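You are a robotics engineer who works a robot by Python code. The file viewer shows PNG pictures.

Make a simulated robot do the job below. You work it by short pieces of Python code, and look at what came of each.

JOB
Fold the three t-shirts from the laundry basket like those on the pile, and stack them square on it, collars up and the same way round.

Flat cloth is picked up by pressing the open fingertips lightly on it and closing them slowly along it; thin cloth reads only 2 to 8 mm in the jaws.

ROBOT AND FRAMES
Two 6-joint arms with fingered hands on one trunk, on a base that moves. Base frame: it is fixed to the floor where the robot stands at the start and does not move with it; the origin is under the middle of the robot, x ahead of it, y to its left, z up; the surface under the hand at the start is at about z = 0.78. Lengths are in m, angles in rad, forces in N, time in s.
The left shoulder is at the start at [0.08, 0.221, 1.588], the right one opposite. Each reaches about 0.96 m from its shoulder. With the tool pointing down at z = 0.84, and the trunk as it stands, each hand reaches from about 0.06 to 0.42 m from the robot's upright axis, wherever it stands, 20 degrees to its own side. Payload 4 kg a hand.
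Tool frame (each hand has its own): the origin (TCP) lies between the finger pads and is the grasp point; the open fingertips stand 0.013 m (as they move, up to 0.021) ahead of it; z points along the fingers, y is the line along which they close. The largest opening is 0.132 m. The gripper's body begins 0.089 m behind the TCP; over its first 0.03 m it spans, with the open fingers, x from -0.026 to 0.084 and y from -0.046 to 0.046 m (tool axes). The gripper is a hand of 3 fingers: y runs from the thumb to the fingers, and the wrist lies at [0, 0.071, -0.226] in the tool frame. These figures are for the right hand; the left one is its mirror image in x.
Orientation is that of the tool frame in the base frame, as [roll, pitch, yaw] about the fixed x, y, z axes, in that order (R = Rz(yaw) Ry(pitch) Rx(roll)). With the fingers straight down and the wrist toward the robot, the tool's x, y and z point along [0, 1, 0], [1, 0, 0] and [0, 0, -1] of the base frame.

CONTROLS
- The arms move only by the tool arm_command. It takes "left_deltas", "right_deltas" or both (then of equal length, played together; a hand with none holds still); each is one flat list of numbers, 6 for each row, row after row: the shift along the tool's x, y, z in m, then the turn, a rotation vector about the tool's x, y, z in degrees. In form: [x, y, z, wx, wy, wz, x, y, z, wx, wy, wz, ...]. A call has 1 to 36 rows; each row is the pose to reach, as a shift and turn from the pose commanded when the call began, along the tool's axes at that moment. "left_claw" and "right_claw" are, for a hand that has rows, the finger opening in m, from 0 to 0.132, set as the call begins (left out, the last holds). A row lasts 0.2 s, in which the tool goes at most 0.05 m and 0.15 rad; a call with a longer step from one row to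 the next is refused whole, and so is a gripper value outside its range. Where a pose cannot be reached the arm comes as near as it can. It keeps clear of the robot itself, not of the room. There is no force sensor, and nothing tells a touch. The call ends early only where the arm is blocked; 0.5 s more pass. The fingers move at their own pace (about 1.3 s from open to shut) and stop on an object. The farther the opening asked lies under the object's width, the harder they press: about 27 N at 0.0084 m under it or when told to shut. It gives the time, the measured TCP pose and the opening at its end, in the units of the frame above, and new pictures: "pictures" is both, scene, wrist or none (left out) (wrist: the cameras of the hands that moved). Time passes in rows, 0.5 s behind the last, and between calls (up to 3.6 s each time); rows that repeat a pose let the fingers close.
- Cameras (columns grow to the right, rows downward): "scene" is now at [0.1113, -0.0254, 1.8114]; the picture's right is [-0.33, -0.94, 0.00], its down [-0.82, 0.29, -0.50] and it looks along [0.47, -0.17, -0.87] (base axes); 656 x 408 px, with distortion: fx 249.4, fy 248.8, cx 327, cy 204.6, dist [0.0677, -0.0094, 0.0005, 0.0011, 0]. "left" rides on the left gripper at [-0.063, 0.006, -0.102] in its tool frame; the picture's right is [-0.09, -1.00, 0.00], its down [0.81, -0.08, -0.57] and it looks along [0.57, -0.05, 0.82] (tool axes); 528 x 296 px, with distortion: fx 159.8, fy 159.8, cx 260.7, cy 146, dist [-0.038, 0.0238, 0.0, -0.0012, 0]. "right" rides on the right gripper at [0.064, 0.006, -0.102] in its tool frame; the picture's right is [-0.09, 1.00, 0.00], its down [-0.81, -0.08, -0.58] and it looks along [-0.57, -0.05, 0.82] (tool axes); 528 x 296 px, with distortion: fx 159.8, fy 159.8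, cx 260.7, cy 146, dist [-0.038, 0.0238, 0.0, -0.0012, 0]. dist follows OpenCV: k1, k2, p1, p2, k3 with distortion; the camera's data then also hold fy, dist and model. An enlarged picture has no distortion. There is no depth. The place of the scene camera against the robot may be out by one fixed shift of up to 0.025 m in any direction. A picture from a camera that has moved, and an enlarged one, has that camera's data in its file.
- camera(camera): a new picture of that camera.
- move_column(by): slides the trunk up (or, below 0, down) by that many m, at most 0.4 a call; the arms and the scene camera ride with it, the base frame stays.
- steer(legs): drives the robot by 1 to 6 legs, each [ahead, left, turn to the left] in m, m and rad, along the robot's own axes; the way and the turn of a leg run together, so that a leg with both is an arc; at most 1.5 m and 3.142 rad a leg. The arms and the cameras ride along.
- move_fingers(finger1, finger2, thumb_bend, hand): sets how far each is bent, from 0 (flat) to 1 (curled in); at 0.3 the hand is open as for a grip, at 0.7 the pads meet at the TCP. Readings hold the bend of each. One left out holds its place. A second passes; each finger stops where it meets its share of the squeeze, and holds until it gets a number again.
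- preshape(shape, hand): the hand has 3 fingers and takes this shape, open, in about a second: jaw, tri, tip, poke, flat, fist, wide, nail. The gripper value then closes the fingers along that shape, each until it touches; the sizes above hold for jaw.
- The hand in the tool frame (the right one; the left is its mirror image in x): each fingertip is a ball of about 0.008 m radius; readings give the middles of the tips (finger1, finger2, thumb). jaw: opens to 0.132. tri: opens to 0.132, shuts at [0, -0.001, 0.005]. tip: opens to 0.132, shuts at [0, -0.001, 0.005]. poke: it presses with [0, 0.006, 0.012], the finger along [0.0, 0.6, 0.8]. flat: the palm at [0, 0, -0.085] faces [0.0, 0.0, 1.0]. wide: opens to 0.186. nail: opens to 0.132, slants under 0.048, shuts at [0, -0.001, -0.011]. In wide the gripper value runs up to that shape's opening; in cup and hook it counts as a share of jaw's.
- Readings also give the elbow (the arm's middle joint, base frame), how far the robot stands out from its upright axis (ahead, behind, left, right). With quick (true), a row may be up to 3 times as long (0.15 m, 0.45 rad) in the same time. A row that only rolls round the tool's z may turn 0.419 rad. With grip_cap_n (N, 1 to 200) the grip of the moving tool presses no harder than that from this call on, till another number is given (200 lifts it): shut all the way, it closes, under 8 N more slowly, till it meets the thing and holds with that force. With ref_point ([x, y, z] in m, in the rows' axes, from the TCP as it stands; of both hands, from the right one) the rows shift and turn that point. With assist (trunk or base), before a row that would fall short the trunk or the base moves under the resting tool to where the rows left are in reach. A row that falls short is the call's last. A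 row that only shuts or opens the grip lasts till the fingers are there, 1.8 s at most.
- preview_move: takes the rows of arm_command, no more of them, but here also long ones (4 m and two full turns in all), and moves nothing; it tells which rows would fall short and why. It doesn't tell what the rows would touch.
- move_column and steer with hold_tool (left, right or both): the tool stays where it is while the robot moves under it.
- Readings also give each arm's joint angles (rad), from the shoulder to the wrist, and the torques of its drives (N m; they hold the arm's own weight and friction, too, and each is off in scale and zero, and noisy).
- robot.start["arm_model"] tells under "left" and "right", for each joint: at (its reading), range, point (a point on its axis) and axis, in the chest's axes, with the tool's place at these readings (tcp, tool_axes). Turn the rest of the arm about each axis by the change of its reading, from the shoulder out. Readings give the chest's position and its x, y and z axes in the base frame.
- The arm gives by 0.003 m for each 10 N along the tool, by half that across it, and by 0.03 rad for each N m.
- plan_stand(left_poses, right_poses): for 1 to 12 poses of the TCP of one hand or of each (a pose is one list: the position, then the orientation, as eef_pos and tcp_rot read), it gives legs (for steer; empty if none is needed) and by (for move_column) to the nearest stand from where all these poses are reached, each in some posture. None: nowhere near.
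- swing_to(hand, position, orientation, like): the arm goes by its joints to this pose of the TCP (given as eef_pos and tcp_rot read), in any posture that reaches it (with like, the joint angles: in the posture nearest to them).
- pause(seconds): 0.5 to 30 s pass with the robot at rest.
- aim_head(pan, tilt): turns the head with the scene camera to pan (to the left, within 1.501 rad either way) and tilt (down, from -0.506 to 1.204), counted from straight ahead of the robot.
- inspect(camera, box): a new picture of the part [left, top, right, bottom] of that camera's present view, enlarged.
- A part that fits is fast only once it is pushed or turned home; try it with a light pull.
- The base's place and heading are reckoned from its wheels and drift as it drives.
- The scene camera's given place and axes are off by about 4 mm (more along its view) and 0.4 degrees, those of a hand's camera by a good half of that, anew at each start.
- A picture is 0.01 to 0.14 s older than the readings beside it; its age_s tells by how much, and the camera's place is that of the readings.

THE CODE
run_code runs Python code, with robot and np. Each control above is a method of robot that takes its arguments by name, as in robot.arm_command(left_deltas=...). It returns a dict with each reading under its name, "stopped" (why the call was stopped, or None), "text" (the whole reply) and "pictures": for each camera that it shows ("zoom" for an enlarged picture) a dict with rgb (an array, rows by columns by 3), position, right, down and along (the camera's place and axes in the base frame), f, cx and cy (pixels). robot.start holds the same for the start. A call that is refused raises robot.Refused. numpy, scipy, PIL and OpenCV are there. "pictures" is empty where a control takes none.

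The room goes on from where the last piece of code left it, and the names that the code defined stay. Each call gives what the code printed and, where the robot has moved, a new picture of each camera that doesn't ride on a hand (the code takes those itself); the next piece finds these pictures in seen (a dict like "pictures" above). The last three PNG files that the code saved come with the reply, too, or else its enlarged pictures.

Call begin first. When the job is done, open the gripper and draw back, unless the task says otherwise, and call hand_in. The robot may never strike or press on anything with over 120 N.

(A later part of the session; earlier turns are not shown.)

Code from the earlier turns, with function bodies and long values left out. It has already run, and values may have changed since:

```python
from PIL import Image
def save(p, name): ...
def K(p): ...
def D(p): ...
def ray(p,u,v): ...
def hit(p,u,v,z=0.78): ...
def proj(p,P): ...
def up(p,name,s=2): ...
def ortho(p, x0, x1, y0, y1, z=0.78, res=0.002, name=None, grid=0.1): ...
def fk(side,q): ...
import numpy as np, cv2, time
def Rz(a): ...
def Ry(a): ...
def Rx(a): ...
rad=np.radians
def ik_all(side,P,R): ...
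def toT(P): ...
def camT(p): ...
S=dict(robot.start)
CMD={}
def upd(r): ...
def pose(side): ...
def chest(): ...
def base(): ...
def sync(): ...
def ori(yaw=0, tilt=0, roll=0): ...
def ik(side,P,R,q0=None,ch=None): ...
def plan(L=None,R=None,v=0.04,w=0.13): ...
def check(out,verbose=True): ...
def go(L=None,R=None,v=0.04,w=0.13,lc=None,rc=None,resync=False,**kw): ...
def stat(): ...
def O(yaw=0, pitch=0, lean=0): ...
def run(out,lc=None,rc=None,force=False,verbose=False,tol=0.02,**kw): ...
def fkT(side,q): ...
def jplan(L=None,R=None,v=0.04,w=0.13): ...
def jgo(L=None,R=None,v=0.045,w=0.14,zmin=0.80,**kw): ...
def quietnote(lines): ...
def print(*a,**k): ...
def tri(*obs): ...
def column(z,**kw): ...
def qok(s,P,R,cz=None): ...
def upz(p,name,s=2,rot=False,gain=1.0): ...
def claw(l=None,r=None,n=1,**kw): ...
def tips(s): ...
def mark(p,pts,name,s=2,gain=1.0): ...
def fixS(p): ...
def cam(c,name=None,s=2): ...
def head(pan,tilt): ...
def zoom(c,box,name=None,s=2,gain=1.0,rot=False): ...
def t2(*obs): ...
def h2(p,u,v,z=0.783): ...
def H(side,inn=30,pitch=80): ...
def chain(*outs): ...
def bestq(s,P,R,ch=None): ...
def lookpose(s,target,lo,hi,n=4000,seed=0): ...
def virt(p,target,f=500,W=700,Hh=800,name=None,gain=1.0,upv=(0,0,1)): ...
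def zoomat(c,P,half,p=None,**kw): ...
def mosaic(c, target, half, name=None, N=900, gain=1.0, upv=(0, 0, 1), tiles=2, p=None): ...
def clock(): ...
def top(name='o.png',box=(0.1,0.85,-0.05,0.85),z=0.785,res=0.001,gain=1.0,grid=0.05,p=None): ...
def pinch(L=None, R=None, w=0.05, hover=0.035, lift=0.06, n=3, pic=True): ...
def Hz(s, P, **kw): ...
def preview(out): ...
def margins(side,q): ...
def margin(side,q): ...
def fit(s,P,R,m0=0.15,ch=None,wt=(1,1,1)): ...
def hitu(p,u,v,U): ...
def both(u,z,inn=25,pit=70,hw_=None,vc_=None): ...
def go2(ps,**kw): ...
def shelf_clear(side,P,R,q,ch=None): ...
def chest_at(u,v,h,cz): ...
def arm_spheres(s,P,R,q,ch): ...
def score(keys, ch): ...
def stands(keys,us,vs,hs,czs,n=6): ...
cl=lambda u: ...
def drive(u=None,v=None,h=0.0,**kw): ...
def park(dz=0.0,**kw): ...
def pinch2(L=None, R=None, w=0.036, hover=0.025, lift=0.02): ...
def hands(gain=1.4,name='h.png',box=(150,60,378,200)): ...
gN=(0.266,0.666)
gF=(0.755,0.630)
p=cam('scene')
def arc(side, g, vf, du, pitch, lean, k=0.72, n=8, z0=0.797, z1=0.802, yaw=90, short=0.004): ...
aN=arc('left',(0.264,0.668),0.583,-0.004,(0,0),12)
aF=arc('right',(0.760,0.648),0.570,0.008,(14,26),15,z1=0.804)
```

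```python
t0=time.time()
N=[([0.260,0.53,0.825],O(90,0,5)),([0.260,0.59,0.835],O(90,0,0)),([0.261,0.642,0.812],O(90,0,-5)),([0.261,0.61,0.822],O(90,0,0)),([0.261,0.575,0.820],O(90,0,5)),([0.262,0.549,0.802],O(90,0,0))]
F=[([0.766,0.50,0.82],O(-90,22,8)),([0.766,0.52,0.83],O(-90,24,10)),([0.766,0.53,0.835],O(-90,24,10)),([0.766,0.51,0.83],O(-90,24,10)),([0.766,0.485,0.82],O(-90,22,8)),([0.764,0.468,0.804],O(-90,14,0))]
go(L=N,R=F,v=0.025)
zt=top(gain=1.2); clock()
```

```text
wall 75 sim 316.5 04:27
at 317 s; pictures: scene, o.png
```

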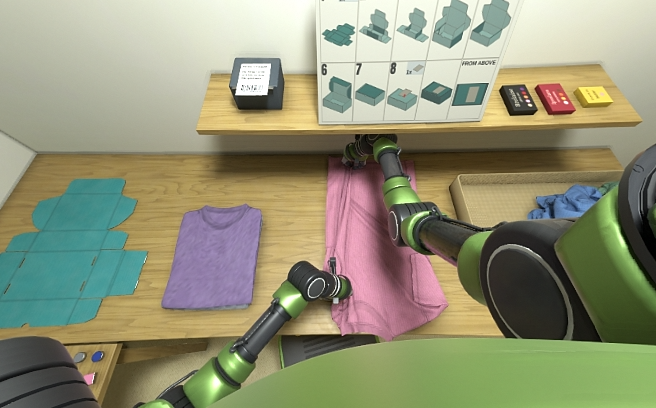

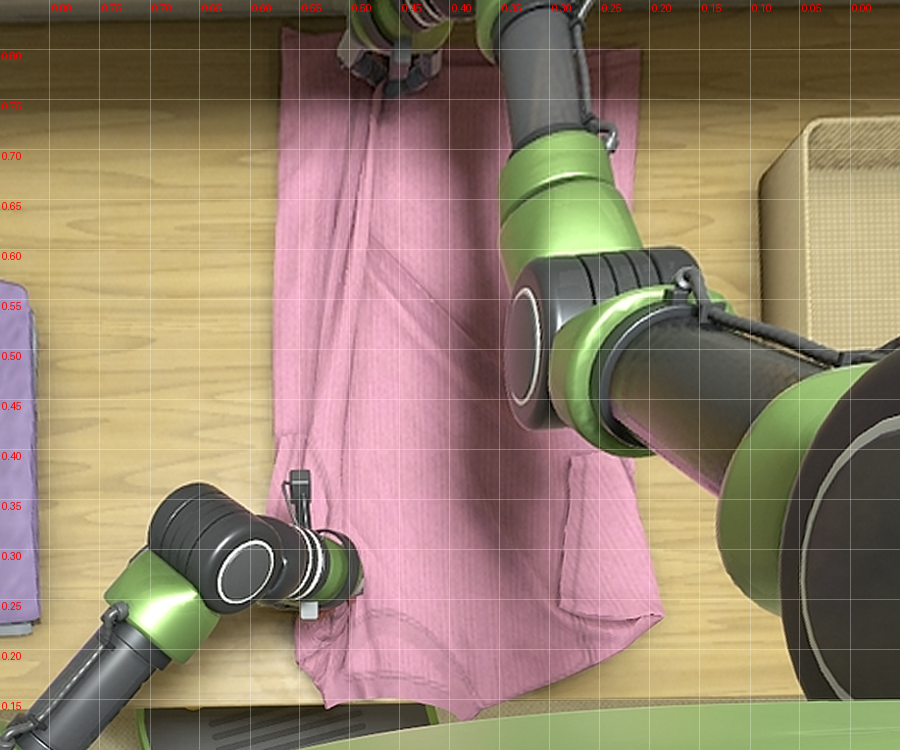

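```python
t0=time.time()
claw(0.035,0.035,n=3)
go(L=[([0.262,0.545,0.84],None),fit('left',[0.30,0.70,0.93],O(95,20))],R=[([0.764,0.425,0.806],O(-90,20)),([0.74,0.41,0.85],O(-90,35)),fit('right',[0.56,0.25,0.94],O(-90,45))],v=[0.02,0.03,0.045],lc=0.1)
zt=top(gain=1.2); z1=zoom('scene',[305,235,395,345],'z1.png'); clock()
```

```text
wall 115 sim 327.1 04:30
at 327 s; pictures: scene, o.png, z1.png
```

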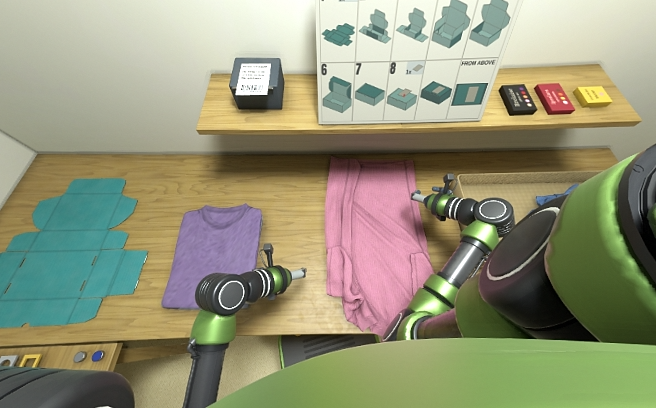

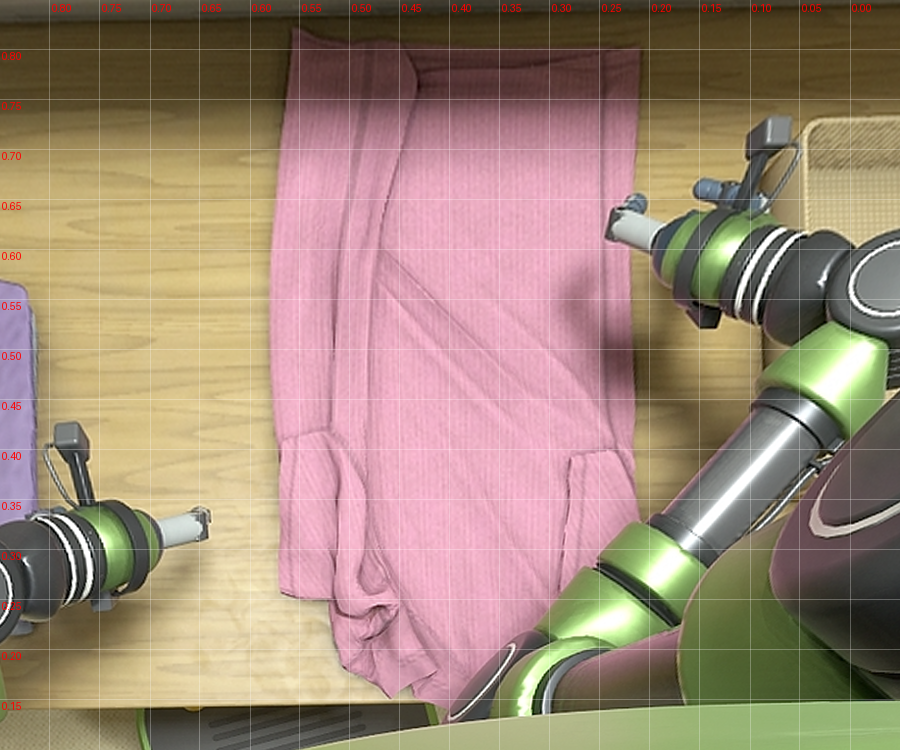

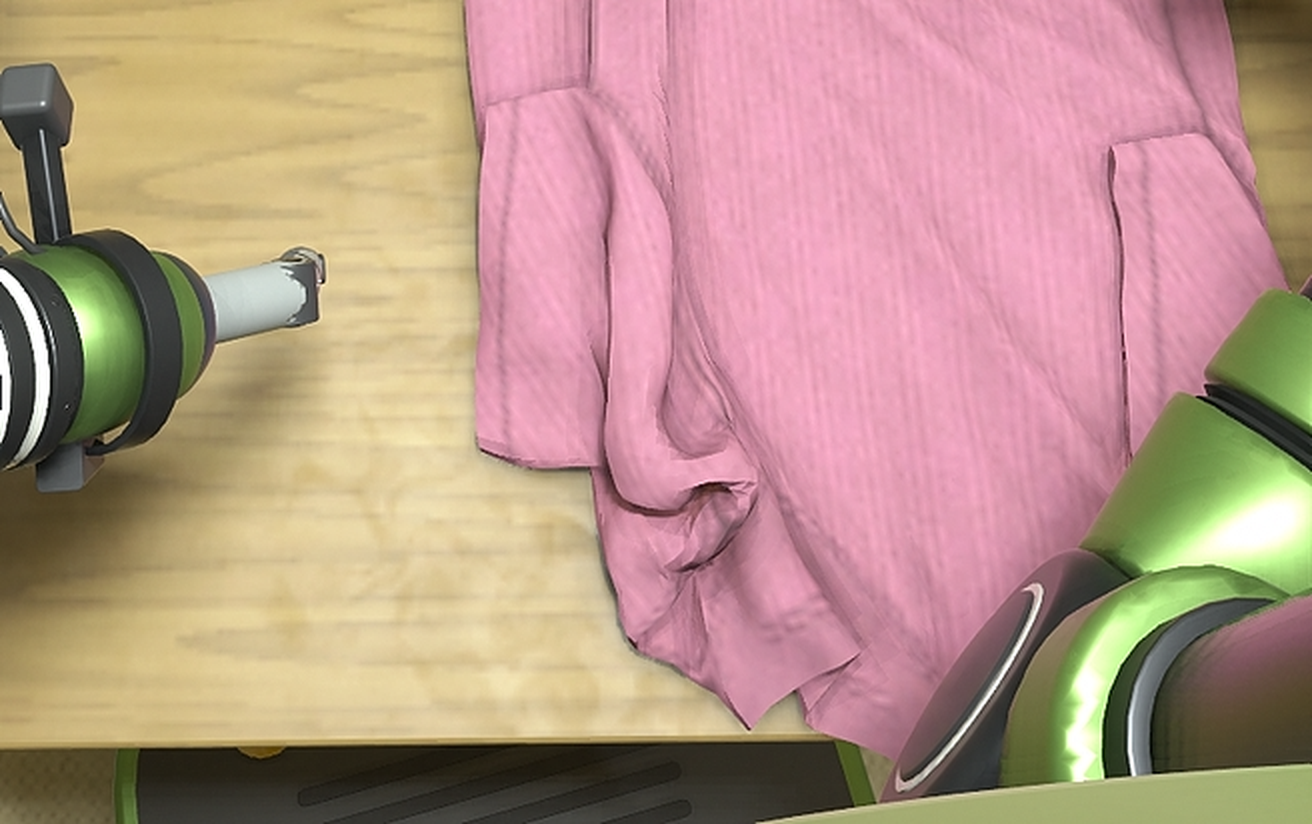

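```python
t0=time.time()
g=(0.272,0.548)
go(L=([g[0],g[1]+0.018,0.85],O(90,0)),v=0.045,lc=0.036)
pinch2(L=([*g,0.7935],O(90,0,-2),(0,1)),hover=0.02,lift=0.02)
go(L=[([0.275,0.62,0.84],O(90,0,-5)),([0.285,0.72,0.845],O(90,0,-15)),([0.292,0.785,0.835],O(90,0,-25))],v=0.025,verbose=True)
zt=top(gain=1.2); clock()
```

```text
left down [ 0.0005 -0.      0.0022] 0.0358
left shut 0.0 [0.7, 0.71, 0.7]
left up 0.0 [0.71, 0.72, 0.72]
  left: n=12 margin -0.11 (j5, row 11) shelf 0.095 (row 11) jump 0.13 BAD
Traceback (most recent call last):
  File "code80", line 6, in <module>
    go(L=[([0.275,0.62,0.84],O(90,0,-5)),([0.285,0.72,0.845],O(90,0,-15)),([0.292,0.785,0.835],O(90,0,-25))],v=0.025,verbose=True)
    ~~^^^^^^^^^^^^^^^^^^^^^^^^^^^^^^^^^^^^^^^^^^^^^^^^^^^^^^^^^^^^^^^^^^^^^^^^^^^^^^^^^^^^^^^^^^^^^^^^^^^^^^^^^^^^^^^^^^^^^^^^^^^^
  File "code6", line 94, in go
    return run(plan(L,R,v,w),lc,rc,**kw)
  File "code9", line 3, in run
    if not check(out,verbose) and not force: raise RuntimeError('path check failed')
                                             ^^^^^^^^^^^^^^^^^^^^^^^^^^^^^^^^^^^^^^^
RuntimeError: path check failed
at 333 s; pictures: scene
```

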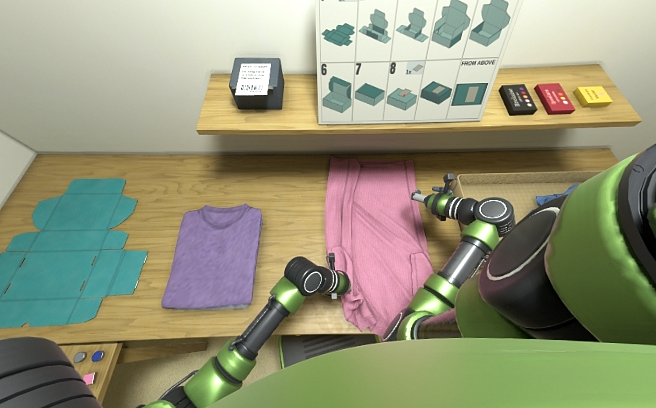

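```python
t0=time.time()
go(L=[([0.275,0.62,0.835],O(90,0,0)),fit('left',[0.285,0.72,0.835],O(95,5,0)),fit('left',[0.292,0.785,0.825],O(100,10,0))],v=0.025,verbose=True)
zt=top(gain=1.2); clock()
```

```text
left: n=12 margin 0.15 (j2, row 11) shelf 0.104 (row 11) jump 0.10 
wall 45 sim 335.8 04:31
at 336 s; pictures: scene, o.png
```

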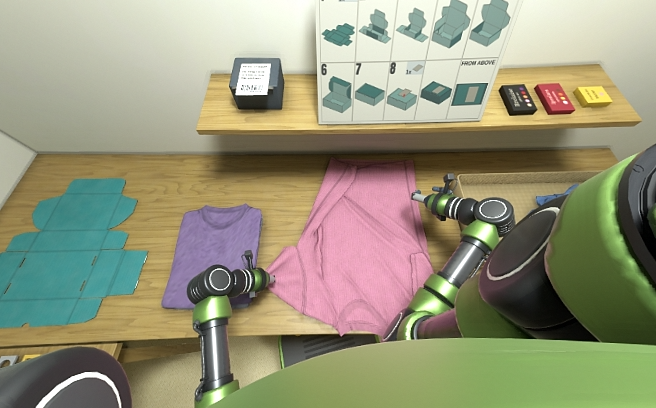

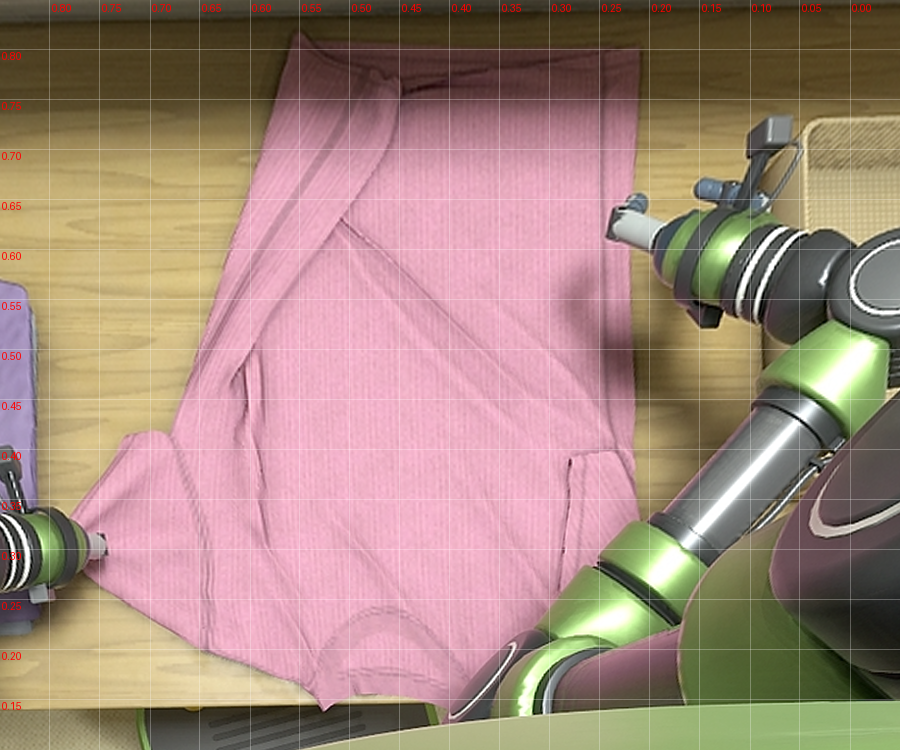

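```python
t0=time.time()
pts=[]
for th in np.linspace(0,np.pi,11)[2:]:
    t=th/np.pi; pts.append(fit('left',[0.292-0.022*t,0.593+0.195*np.cos(th),0.807+0.118*np.sin(th)],O(90,0,10*np.sin(th))))
go(L=pts,R=fit('right',[0.52,0.02,0.97],O(-90,45)),v=0.03,verbose=True)
zt=top(gain=1.2); clock()
```

```text
left: n=26 margin 0.17 (j2, row 0) shelf 0.110 (row 0) jump 0.13 
  right: n=26 margin 0.15 (j5, row 7) shelf 0.089 (row 0) jump 0.07 
wall 101 sim 342.5 04:33
at 343 s; pictures: scene, o.png
```

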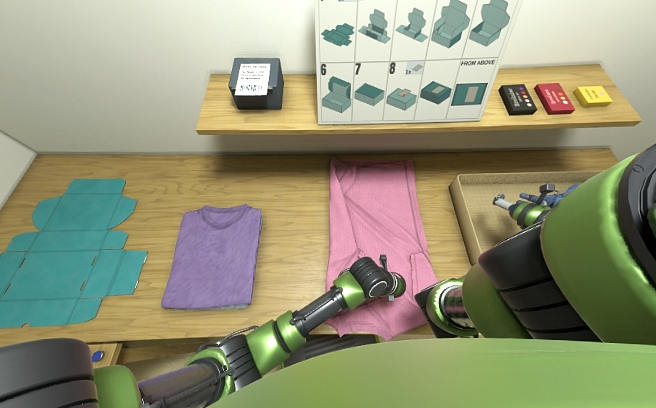

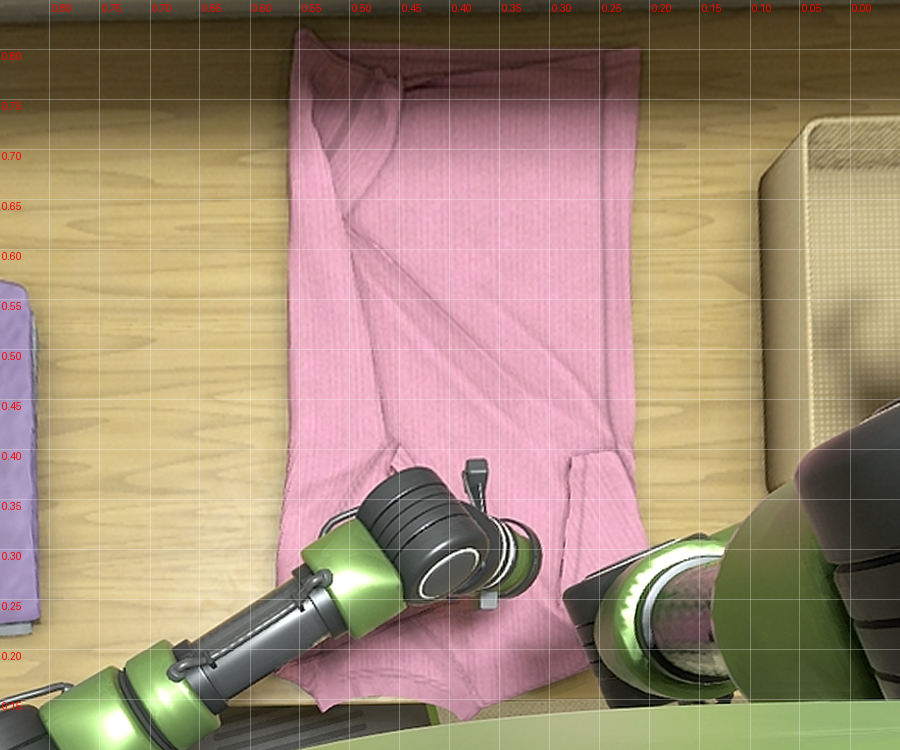

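```python
t0=time.time()
Lp=lambda u,v,z,lean=0,yaw=90:fit('left',[u,v,z],O(yaw,0,lean))
go(L=[Lp(0.275,0.46,0.86),Lp(0.285,0.66,0.86),Lp(0.290,0.782,0.822,0,100)],v=0.035,verbose=True)
zt=top(gain=1.2); clock()
```

```text
left: n=13 margin 0.16 (j2, row 12) shelf 0.092 (row 12) jump 0.14 
wall 59 sim 345.9 04:35
at 346 s; pictures: scene, o.png
```

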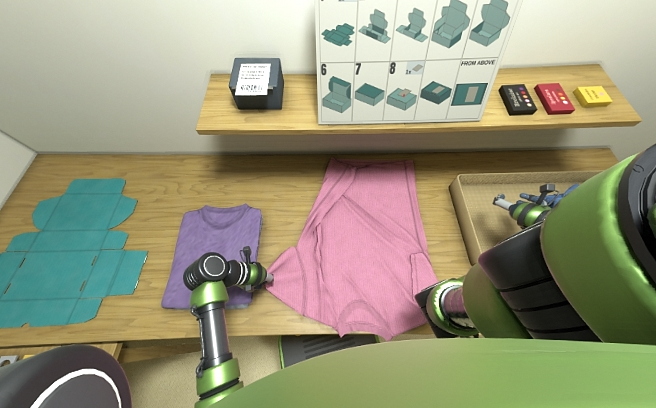

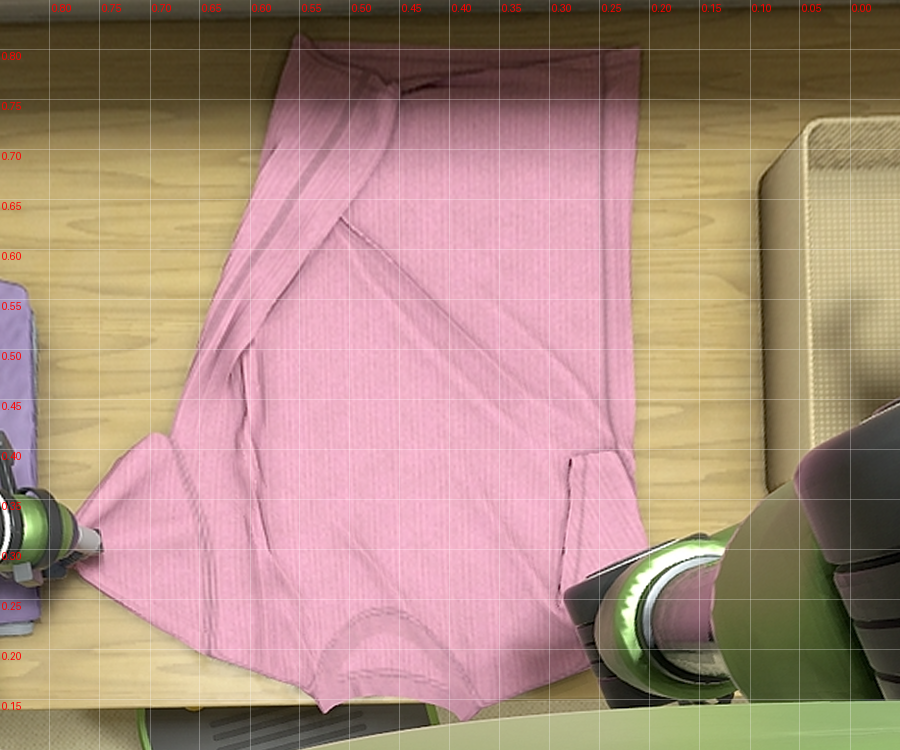

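```python
t0=time.time()
go(R=[fit('right',[0.58,0.35,0.92],O(-90,40)),([0.70,0.46,0.84],O(-90,22)),([0.735,0.465,0.822],O(-90,10))],v=0.045,rc=0.036)
pr=cam('right','r.png')
pinch2(R=([0.738,0.478,0.7972],O(-90,5,-3),(0,-1)),hover=0.016,lift=0.025)
hands(); clock()
```

```text
right down [0.0008 0.0006 0.0031] 0.0372
right shut 0.0001 [0.7, 0.7, 0.7]
right up 0.0001 [0.71, 0.71, 0.7]
wall 112 sim 354.4 04:37
at 354 s; pictures: scene, r.png, h.png
```

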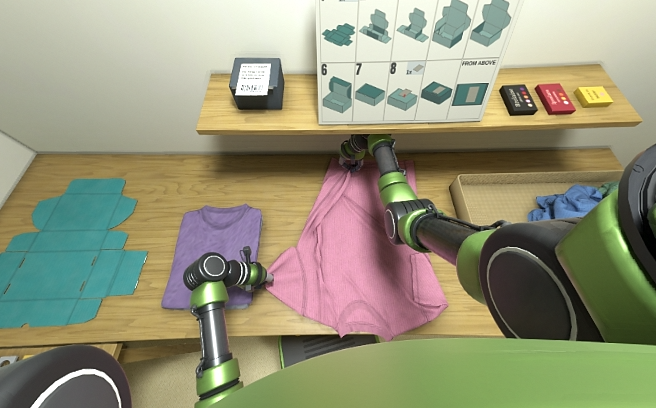

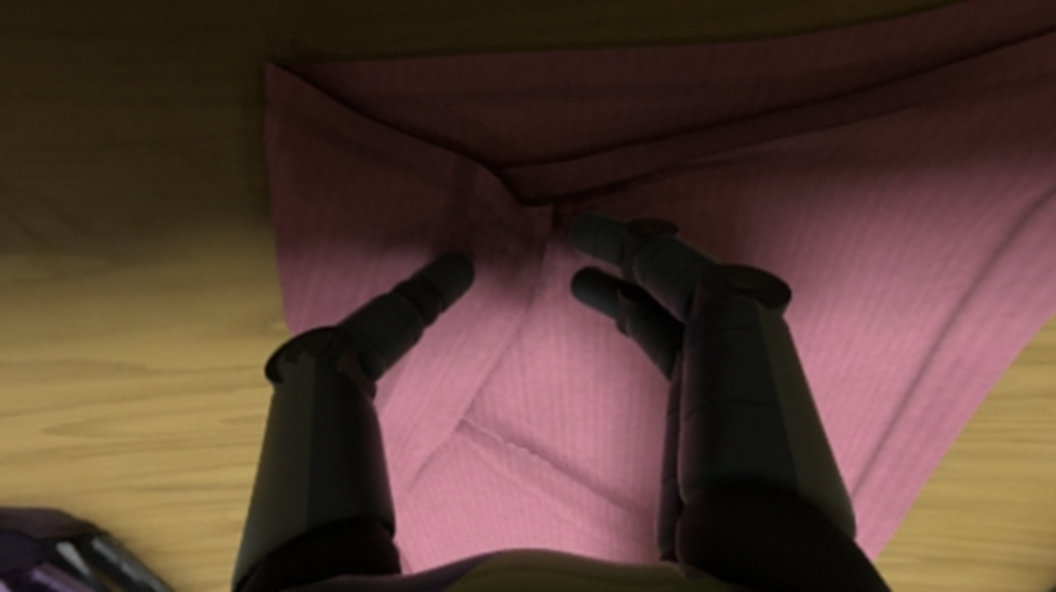

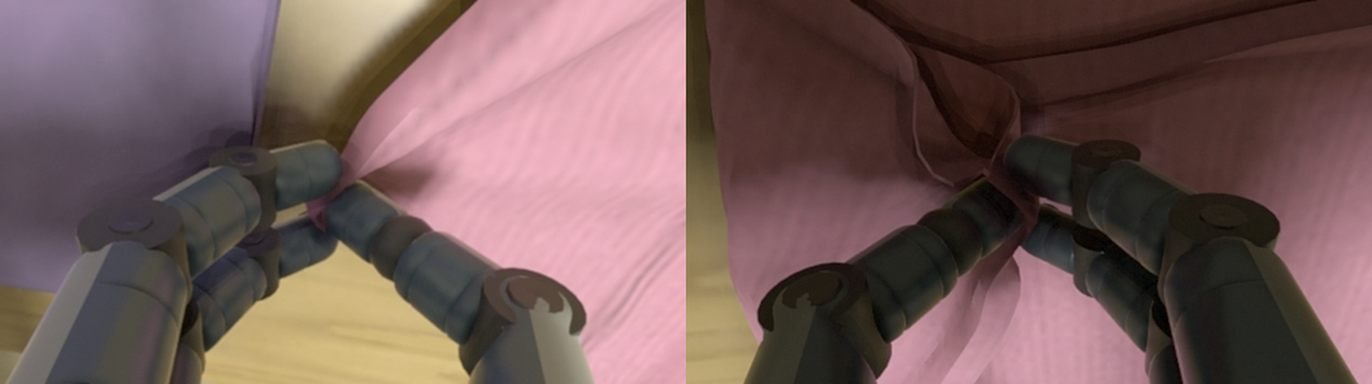

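```python
t0=time.time()
go(R=[([0.75,0.52,0.845],O(-90,22,5)),([0.775,0.61,0.84],O(-90,22,0)),([0.785,0.660,0.808],O(-90,20,0))],v=0.025,verbose=True)
zt=top(gain=1.2); hands(); clock()
```

```text
right: n=10 margin 0.57 (j3, row 9) shelf 0.003 (row 0) jump 0.18 
wall 57 sim 357.6 04:38
at 358 s; pictures: scene, o.png, h.png
```

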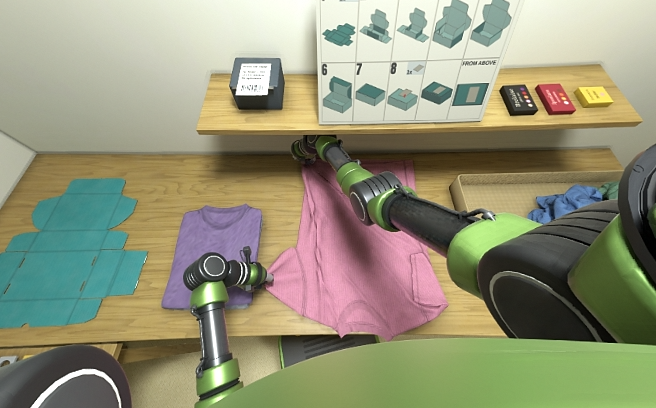

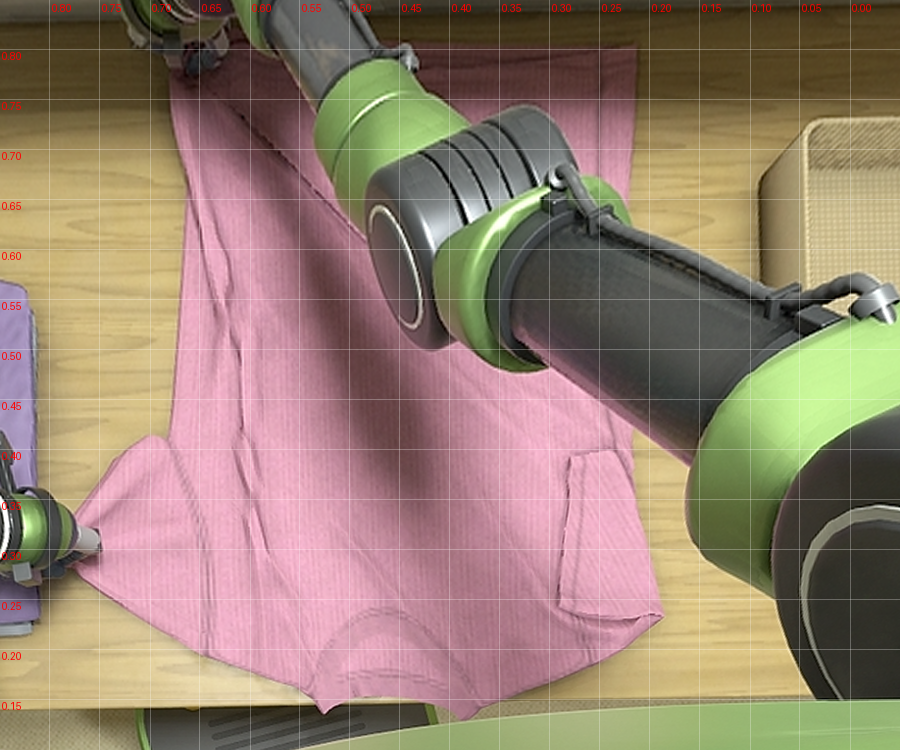

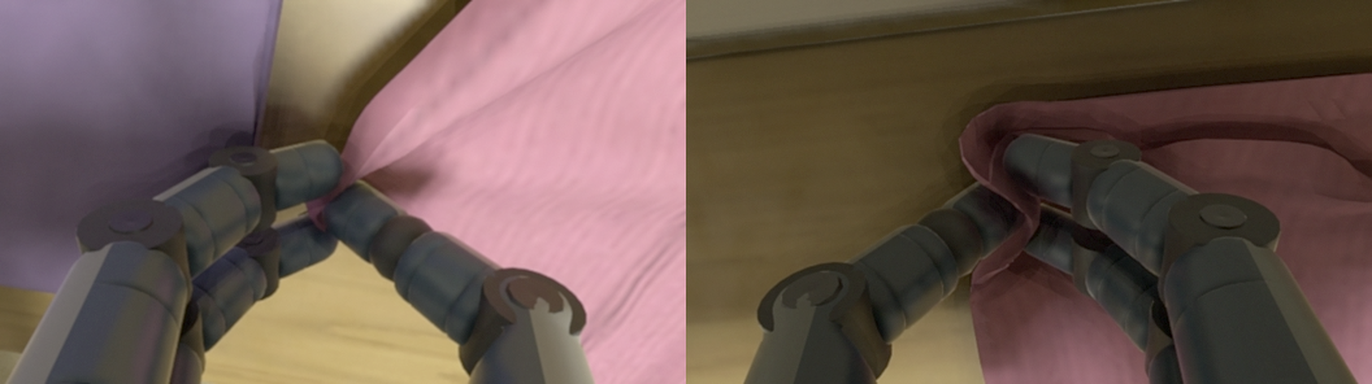

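```python
t0=time.time()
def trap(side,P0,P1,hmax,Rf,ts=(0.08,0.16,0.25,0.375,0.5,0.625,0.75,0.84,0.92,1.0),up_=0.85,dn=0.65):
    P0=np.array(P0,float);P1=np.array(P1,float);D_=np.linalg.norm((P1-P0)[:2]); out=[]
    for t in ts:
        h=min(hmax,up_*t*D_,dn*(1-t)*D_); out.append(fit(side,P0+(P1-P0)*t+[0,0,h],Rf(t,h/hmax),m0=0.1))
    return out
N=trap('left',[0.290,0.782,0.815],[0.283,0.412,0.805],0.085,lambda t,s:O(90,0,10*s))
F=trap('right',[0.785,0.660,0.805],[0.785,0.510,0.805],0.04,lambda t,s:O(-90,20+5*s,10*s))
go(L=N,R=F,v=0.035,verbose=True)
zt=top(gain=1.2); clock()
```

```text
left: n=20 margin 0.21 (j2, row 0) shelf 0.101 (row 0) jump 0.11 
  right: n=20 margin 0.66 (j3, row 0) shelf 0.007 (row 19) jump 0.06 
wall 90 sim 362.1 04:40
at 362 s; pictures: scene, o.png
```

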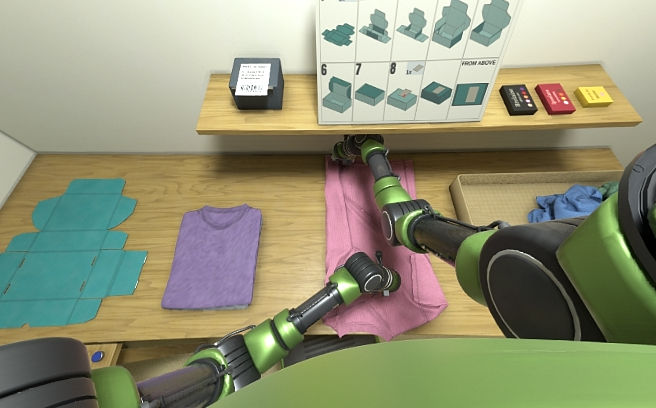

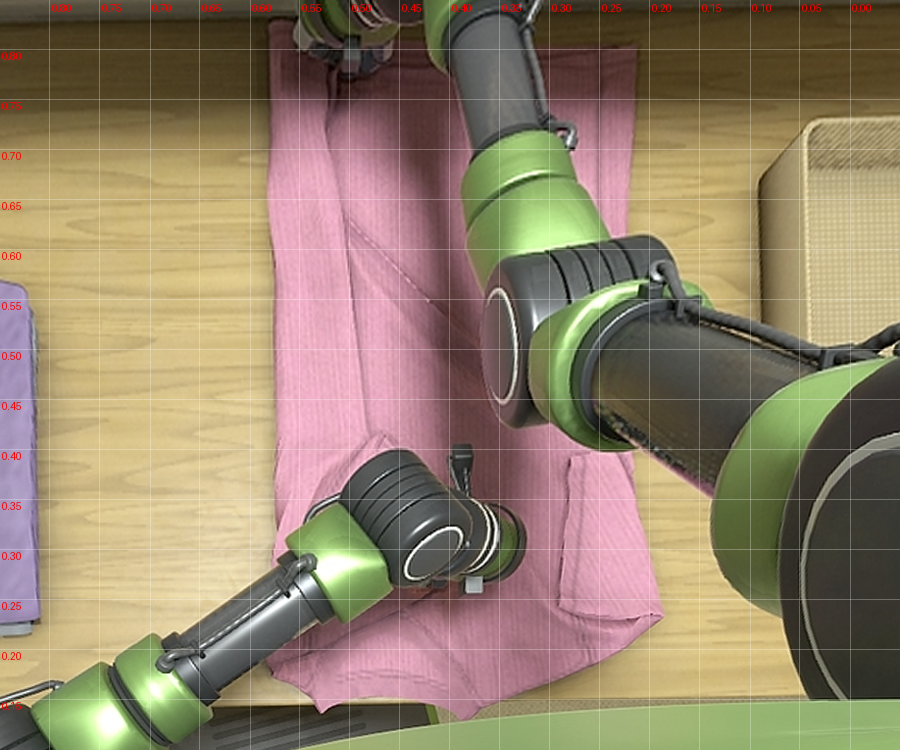

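```python
t0=time.time()
claw(0.03,0.03,n=3)
go(L=[([0.283,0.392,0.809],None),([0.283,0.38,0.86],None),fit('left',[0.32,0.62,0.95],O(95,20))],R=[([0.783,0.487,0.810],O(-90,24)),([0.75,0.47,0.855],O(-90,38)),fit('right',[0.56,0.25,0.95],O(-90,45))],v=[0.015,0.03,0.048])
park(); drive(0.05,0.35,rad(-15)); p=head(0.25,1.1); zt=top(gain=1.2,p=p); stat(); clock()
```

```text
NOTE ['left hand out of reach, approached as far as the arm can: row 3 (row 3: the arm would meet the other arm; short by 0.018 m and 0.0 rad)', 'right hand out of reach, approached as far as the arm can: row 3 (row 3: the arm would meet the other arm; short by 0.019 m and 0.087 rad)']
STOPPED None
left [0.2846 0.3916 0.8145] err [-0.0354 -0.2284 -0.1355] ang 0.362 w 0.0294 q [-1.25  0.    0.    1.63  0.41 -1.06  2.47]
right [0.7766 0.4854 0.8172] err [ 0.2166  0.2354 -0.1328] ang 0.323 w 0.0292 q [ 0.14  0.32  0.    1.17  0.74 -1.08  1.3 ]
base [0.048 0.545 0.26 ] chest z 1.431 t 365.6
Traceback (most recent call last):
  File "code87", line 4, in <module>
    go(L=[([0.283,0.392,0.809],None),([0.283,0.38,0.86],None),fit('left',[0.32,0.62,0.95],O(95,20))],R=[([0.783,0.487,0.810],O(-90,24)),([0.75,0.47,0.855],O(-90,38)),fit('right',[0.56,0.25,0.95],O(-90,45))],v=[0.015,0.03,0.048])
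    ~~^^^^^^^^^^^^^^^^^^^^^^^^^^^^^^^^^^^^^^^^^^^^^^^^^^^^^^^^^^^^^^^^^^^^^^^^^^^^^^^^^^^^^^^^^^^^^^^^^^^^^^^^^^^^^^^^^^^^^^^^^^^^^^^^^^^^^^^^^^^^^^^^^^^^^^^^^^^^^^^^^^^^^^^^^^^^^^^^^^^^^^^^^^^^^^^^^^^^^^^^^^^^^^^^^^^^^^^^^^^^^^
  File "code6", line 94, in go
    return run(plan(L,R,v,w),lc,rc,**kw)
  File "code9", line 20, in run
    print('STOPPED',r['stopped']); stat(); sync(); raise RuntimeError('stopped')
                                                   ^^^^^^^^^^^^^^^^^^^^^^^^^^^^^
RuntimeError: stopped
at 366 s; pictures: scene
```

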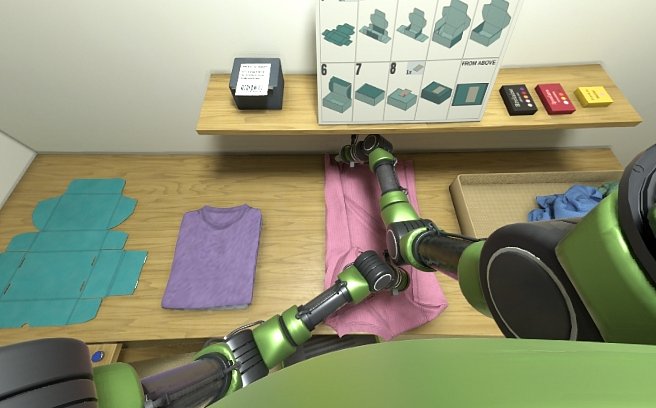

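```python
t0=time.time()
def armarm(PL,RL,qL,PR,RR,qR,ch):
    a=arm_spheres('left',PL,RL,qL,ch); b=arm_spheres('right',PR,RR,qR,ch)
    A=np.array([c for c,_ in a]);B=np.array([c for c,_ in b]);ra=np.array([r for _,r in a]);rb=np.array([r for _,r in b])
    return (np.linalg.norm(A[:,None]-B[None],axis=2)-ra[:,None]-rb[None]).min()
sync(); print('aa at stop',armarm(*CMD['left'],np.array(S['left_joint angles']),*CMD['right'],np.array(S['right_joint angles']),chest()))
def check(out,verbose=True):
    ok=True; Q={}; ch=chest()
    for s,rows in out.items():
        q=np.array(S[s+'_joint angles']); mm=(9,0,0); sc=(9,0); jump=0; Q[s]=[]
        for i,(P,R) in enumerate(rows):
            q2=ik(s,P,R,q)
            if q2 is None: mm=(-9,-1,i); break
            if i>0: jump=max(jump,np.abs(q2-q).max())
            q=q2; m,j=margin(s,q); Q[s].append(q)
            if m<mm[0]: mm=(m,j,i)
            c=shelf_clear(s,P,R,q)
            if c<sc[0]: sc=(c,i)
        bad=mm[0]<-0.01 or sc[0]<0.0 or jump>0.9
        if bad or verbose: print(f"  {s}: n={len(rows)} margin {mm[0]:.2f} (j{mm[1]}, row {mm[2]}) shelf {sc[0]:.3f} (row {sc[1]}) jump {jump:.2f}",'BAD' if bad else '')
        ok&=not bad
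    if ok:
        n=len(next(iter(out.values()))); g=lambda s,i:(*out[s][i],Q[s][i]) if s in out else (*CMD[s],np.array(S[s+'_joint angles']))
        aa=[armarm(*g('left',i),*g('right',i),ch) for i in range(n)]
        now=armarm(*CMD['left'],np.array(S['left_joint angles']),*CMD['right'],np.array(S['right_joint angles']),ch)
        bad=min(aa)<min(AAMIN,now-0.002)
        if bad or verbose: print(f"  arm-arm {min(aa):.3f} row {int(np.argmin(aa))}",'BAD' if bad else '')
        ok&=not bad
    return ok
AAMIN=0.02
go(L=[([0.275,0.395,0.84],O(90,5,-8)),([0.275,0.45,0.87],O(90,10,-10)),fit('left',[0.32,0.66,0.95],O(95,20))],v=[0.02,0.03,0.048],verbose=True)
go(R=[([0.75,0.47,0.855],O(-90,38)),fit('right',[0.56,0.25,0.95],O(-90,45))],v=0.048)
park(); drive(0.05,0.35,rad(-15)); p=head(0.25,1.1); zt=top(gain=1.2,p=p); stat(); clock()
```

```text
aa at stop -0.026309750433271453
  left: n=10 margin 0.15 (j3, row 9) shelf 0.135 (row 0) jump 0.18 
  arm-arm -0.006 row 0 
left [0.5759 0.7218 1.0086] err [ 0.0001  0.0004 -0.0002] ang 0.002 w 0.0292 q [ 1.19 -0.13  0.    2.06  1.14 -1.88  0.56]
right [ 0.2995 -0.2422  1.0153] err [0.0004 0.0004 0.0001] ang 0.002 w 0.0293 q [ 1.18 -0.12  0.    2.06  1.15 -1.88  0.59]
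base [ 0.049  0.353 -0.284] chest z 1.4308 t 379.9
wall 50 sim 379.9 04:42
at 380 s; pictures: scene, o.png
```

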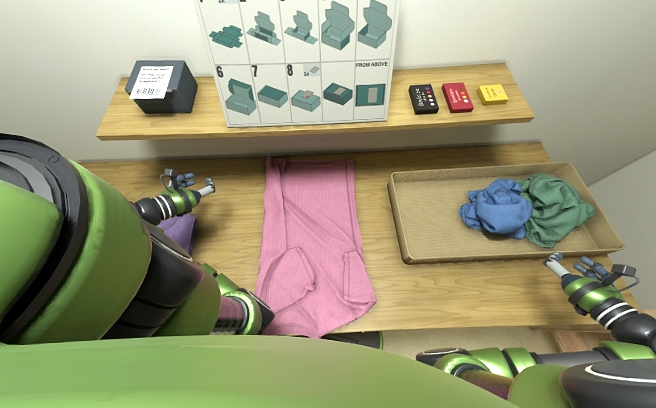

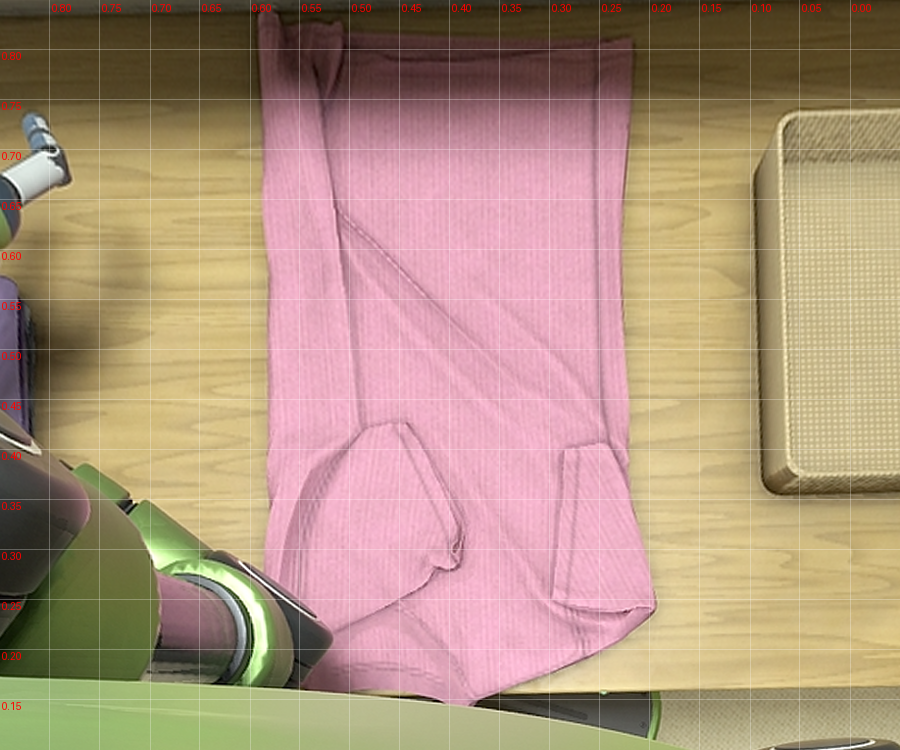

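```python
def rawtrap(P0,P1,hmax,Rf,ts=(0,0.25,0.5,0.75,1.0)):
    P0=np.array(P0,float);P1=np.array(P1,float);D_=np.linalg.norm((P1-P0)[:2]); out=[]
    for t in ts:
        h=min(hmax,0.85*t*D_,0.65*(1-t)*D_); out.append((P0+(P1-P0)*t+[0,0,h],Rf(t,h/hmax)))
    return out
N=rawtrap([0.265,0.275,0.80],[0.29,0.50,0.82],0.06,lambda t,s:O(-90,0,0))
F=rawtrap([0.765,0.225,0.80],[0.77,0.42,0.81],0.04,lambda t,s:O(90,12+12*s,-10*s))
keys=list(zip(F,N))
print(score(keys,chest()))
res=stands(keys,[0.0,0.05,0.1],[0.3,0.35,0.4,0.45],[-15,-25,-35,-45],[1.38,1.43,1.48],n=12)
```

```text
(np.float64(0.22172301494674812), np.float64(0.004399953938587074), np.float64(0.009876306818617397))
[  0.053   0.      0.45  -35.      1.38    0.258   0.004   0.011]
[  0.053   0.05    0.35  -15.      1.43    0.135   0.004   0.011]
[  0.053   0.05    0.4   -15.      1.38    0.284   0.004   0.017]
[  0.053   0.05    0.4   -25.      1.43    0.368   0.004   0.018]
[  0.053   0.05    0.4   -35.      1.48    0.35    0.004   0.028]
[  0.053   0.05    0.45  -25.      1.38    0.309   0.004   0.023]
[  0.053   0.05    0.45  -35.      1.43    0.386   0.004   0.026]
[  0.053   0.05    0.45  -45.      1.48    0.407   0.004   0.03 ]
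[  0.053   0.1     0.35  -25.      1.48    0.4     0.004   0.013]
[  0.053   0.1     0.4   -15.      1.43    0.367   0.004   0.031]
[  0.053   0.1     0.4   -25.      1.43    0.426   0.004   0.014]
[  0.053   0.1     0.4   -25.      1.48    0.404   0.004   0.038]
at 380 s; pictures: none, as the robot has not moved
```

```python
t0=time.time()
AAMIN=0.0
gN=(0.264,0.274); gF=(0.762,0.243)
jgo(R=([gN[0],gN[1]+0.018,0.88],O(-90,5)),L=fit('left',[0.56,0.36,0.92],O(90,35)),lc=0.036,rc=0.036)
go(L=[([0.70,0.25,0.84],O(90,25)),([gF[0],gF[1]-0.018,0.815],O(90,12))],v=0.045,verbose=True)
pinch2(R=([*gN,0.7975],O(-90,0,-2),(0,1)),L=([*gF,0.7945],O(90,9,3),(0,-1)),hover=0.018,lift=0.018)
hands(); clock()
```

```text
left: n=7 margin 0.38 (j2, row 0) shelf 0.012 (row 6) jump 0.41 
  arm-arm 0.079 row 4 
  left: n=5 margin -9.00 (j-1, row 3) shelf -0.006 (row 2) jump 0.14 BAD
Traceback (most recent call last):
  File "code90", line 7, in <module>
    pinch2(R=([*gN,0.7975],O(-90,0,-2),(0,1)),L=([*gF,0.7945],O(90,9,3),(0,-1)),hover=0.018,lift=0.018)
    ~~~~~~^^^^^^^^^^^^^^^^^^^^^^^^^^^^^^^^^^^^^^^^^^^^^^^^^^^^^^^^^^^^^^^^^^^^^^^^^^^^^^^^^^^^^^^^^^^^^
  File "code75", line 11, in pinch2
    go(**kw(lambda s:[at(s,1,hover),at(s,1,0.008),at(s,1,0)]),v=[0.045,0.012,0.004],**cw(w))
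    ~~^^^^^^^^^^^^^^^^^^^^^^^^^^^^^^^^^^^^^^^^^^^^^^^^^^^^^^^^^^^^^^^^^^^^^^^^^^^^^^^^^^^^^^
  File "code6", line 94, in go
    return run(plan(L,R,v,w),lc,rc,**kw)
  File "code9", line 3, in run
    if not check(out,verbose) and not force: raise RuntimeError('path check failed')
                                             ^^^^^^^^^^^^^^^^^^^^^^^^^^^^^^^^^^^^^^^
RuntimeError: path check failed
at 387 s; pictures: scene
```

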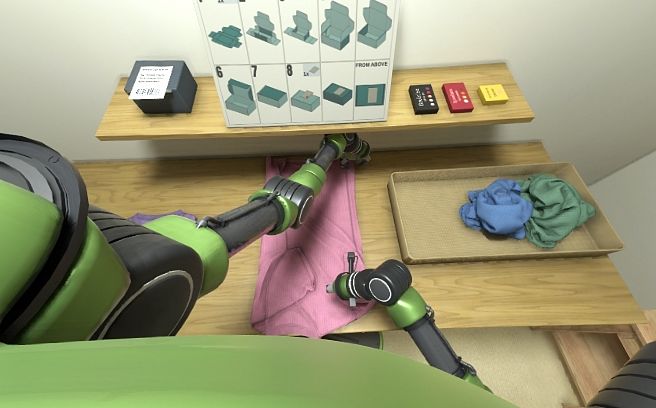

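```python
t0=time.time()
go(L=([0.69,0.24,0.84],O(90,25)),v=0.045)
drive(0.09,0.37,base()[2]); stat()
zt=top(gain=1.2); clock()
```

```text
left [0.7263 0.2553 0.8405] err [0. 0. 0.] ang 0.0 w 0.0341 q [-0.24  0.21  0.    1.39  0.5  -0.96  1.78]
right [0.3046 0.3065 0.8764] err [0. 0. 0.] ang 0.0 w 0.035 q [-0.82 -0.48  0.    2.23  0.56 -1.32  2.05]
base [ 0.092  0.367 -0.285] chest z 1.4309 t 390.5
wall 11 sim 390.5 04:43
at 390 s; pictures: scene, o.png
```

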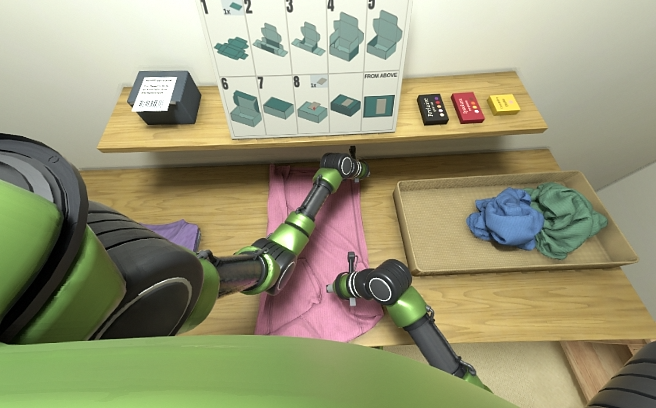

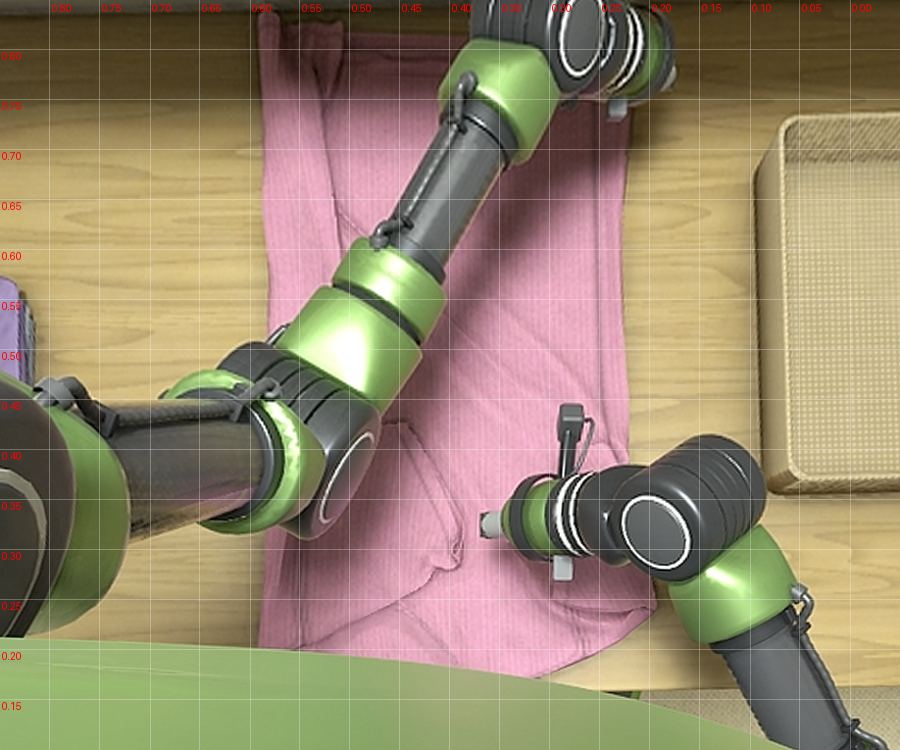

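```python
t0=time.time()
pinch2(R=([*gN,0.7975],O(-90,0,-2),(0,1)),L=([*gF,0.7945],O(90,9,3),(0,-1)),hover=0.018,lift=0.018)
hands(); clock()
```

```text
left down [0.001  0.     0.0021] 0.0352
right down [0.0013 0.0007 0.0016] 0.035
left shut 0.0 [0.7, 0.7, 0.7]
right shut 0.0001 [0.71, 0.7, 0.7]
left up 0.0 [0.72, 0.71, 0.7]
right up 0.0001 [0.71, 0.71, 0.7]
wall 95 sim 395.5 04:45
at 396 s; pictures: scene, h.png
```

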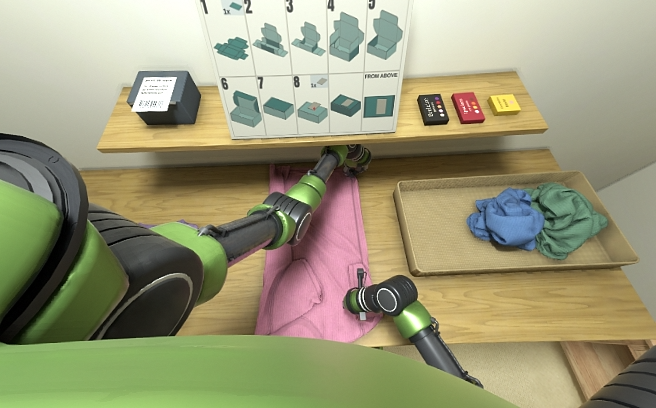

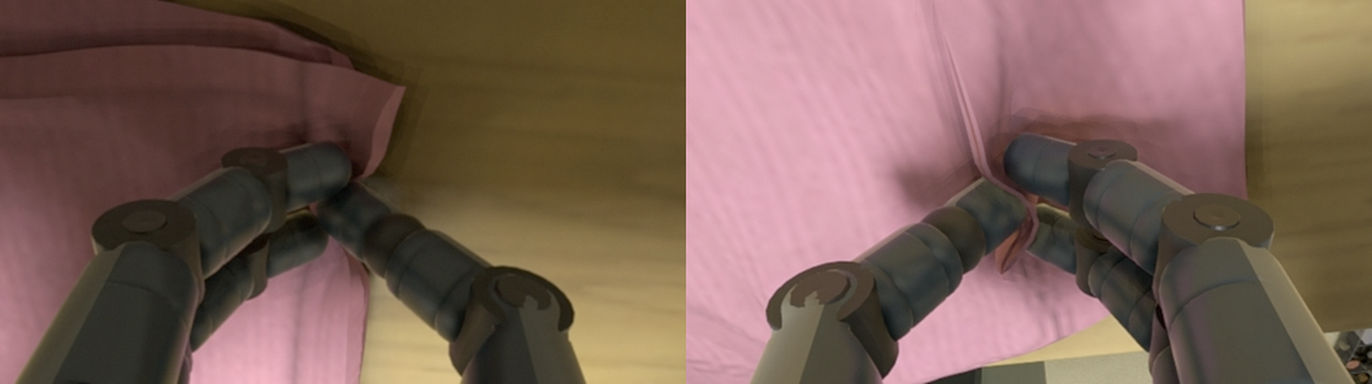

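```python
t0=time.time()
N=trap('right',[0.268,0.274,0.815],[0.290,0.462,0.808],0.06,lambda t,s:O(-90,0,10*s+4*t),up_=1.2)
F=trap('left',[0.764,0.243,0.808],[0.768,0.385,0.803],0.04,lambda t,s:O(90,14+10*s,-10*s))
go(L=F,R=N,v=0.03,verbose=True)
zt=top(gain=1.2); clock()
```

```text
left: n=11 margin 0.83 (j5, row 10) shelf 0.011 (row 10) jump 0.09 
  right: n=11 margin 0.38 (j3, row 3) shelf 0.113 (row 10) jump 0.10 
  arm-arm 0.047 row 10 
wall 254 sim 403.3 04:49
at 404 s; pictures: scene, o.png
```

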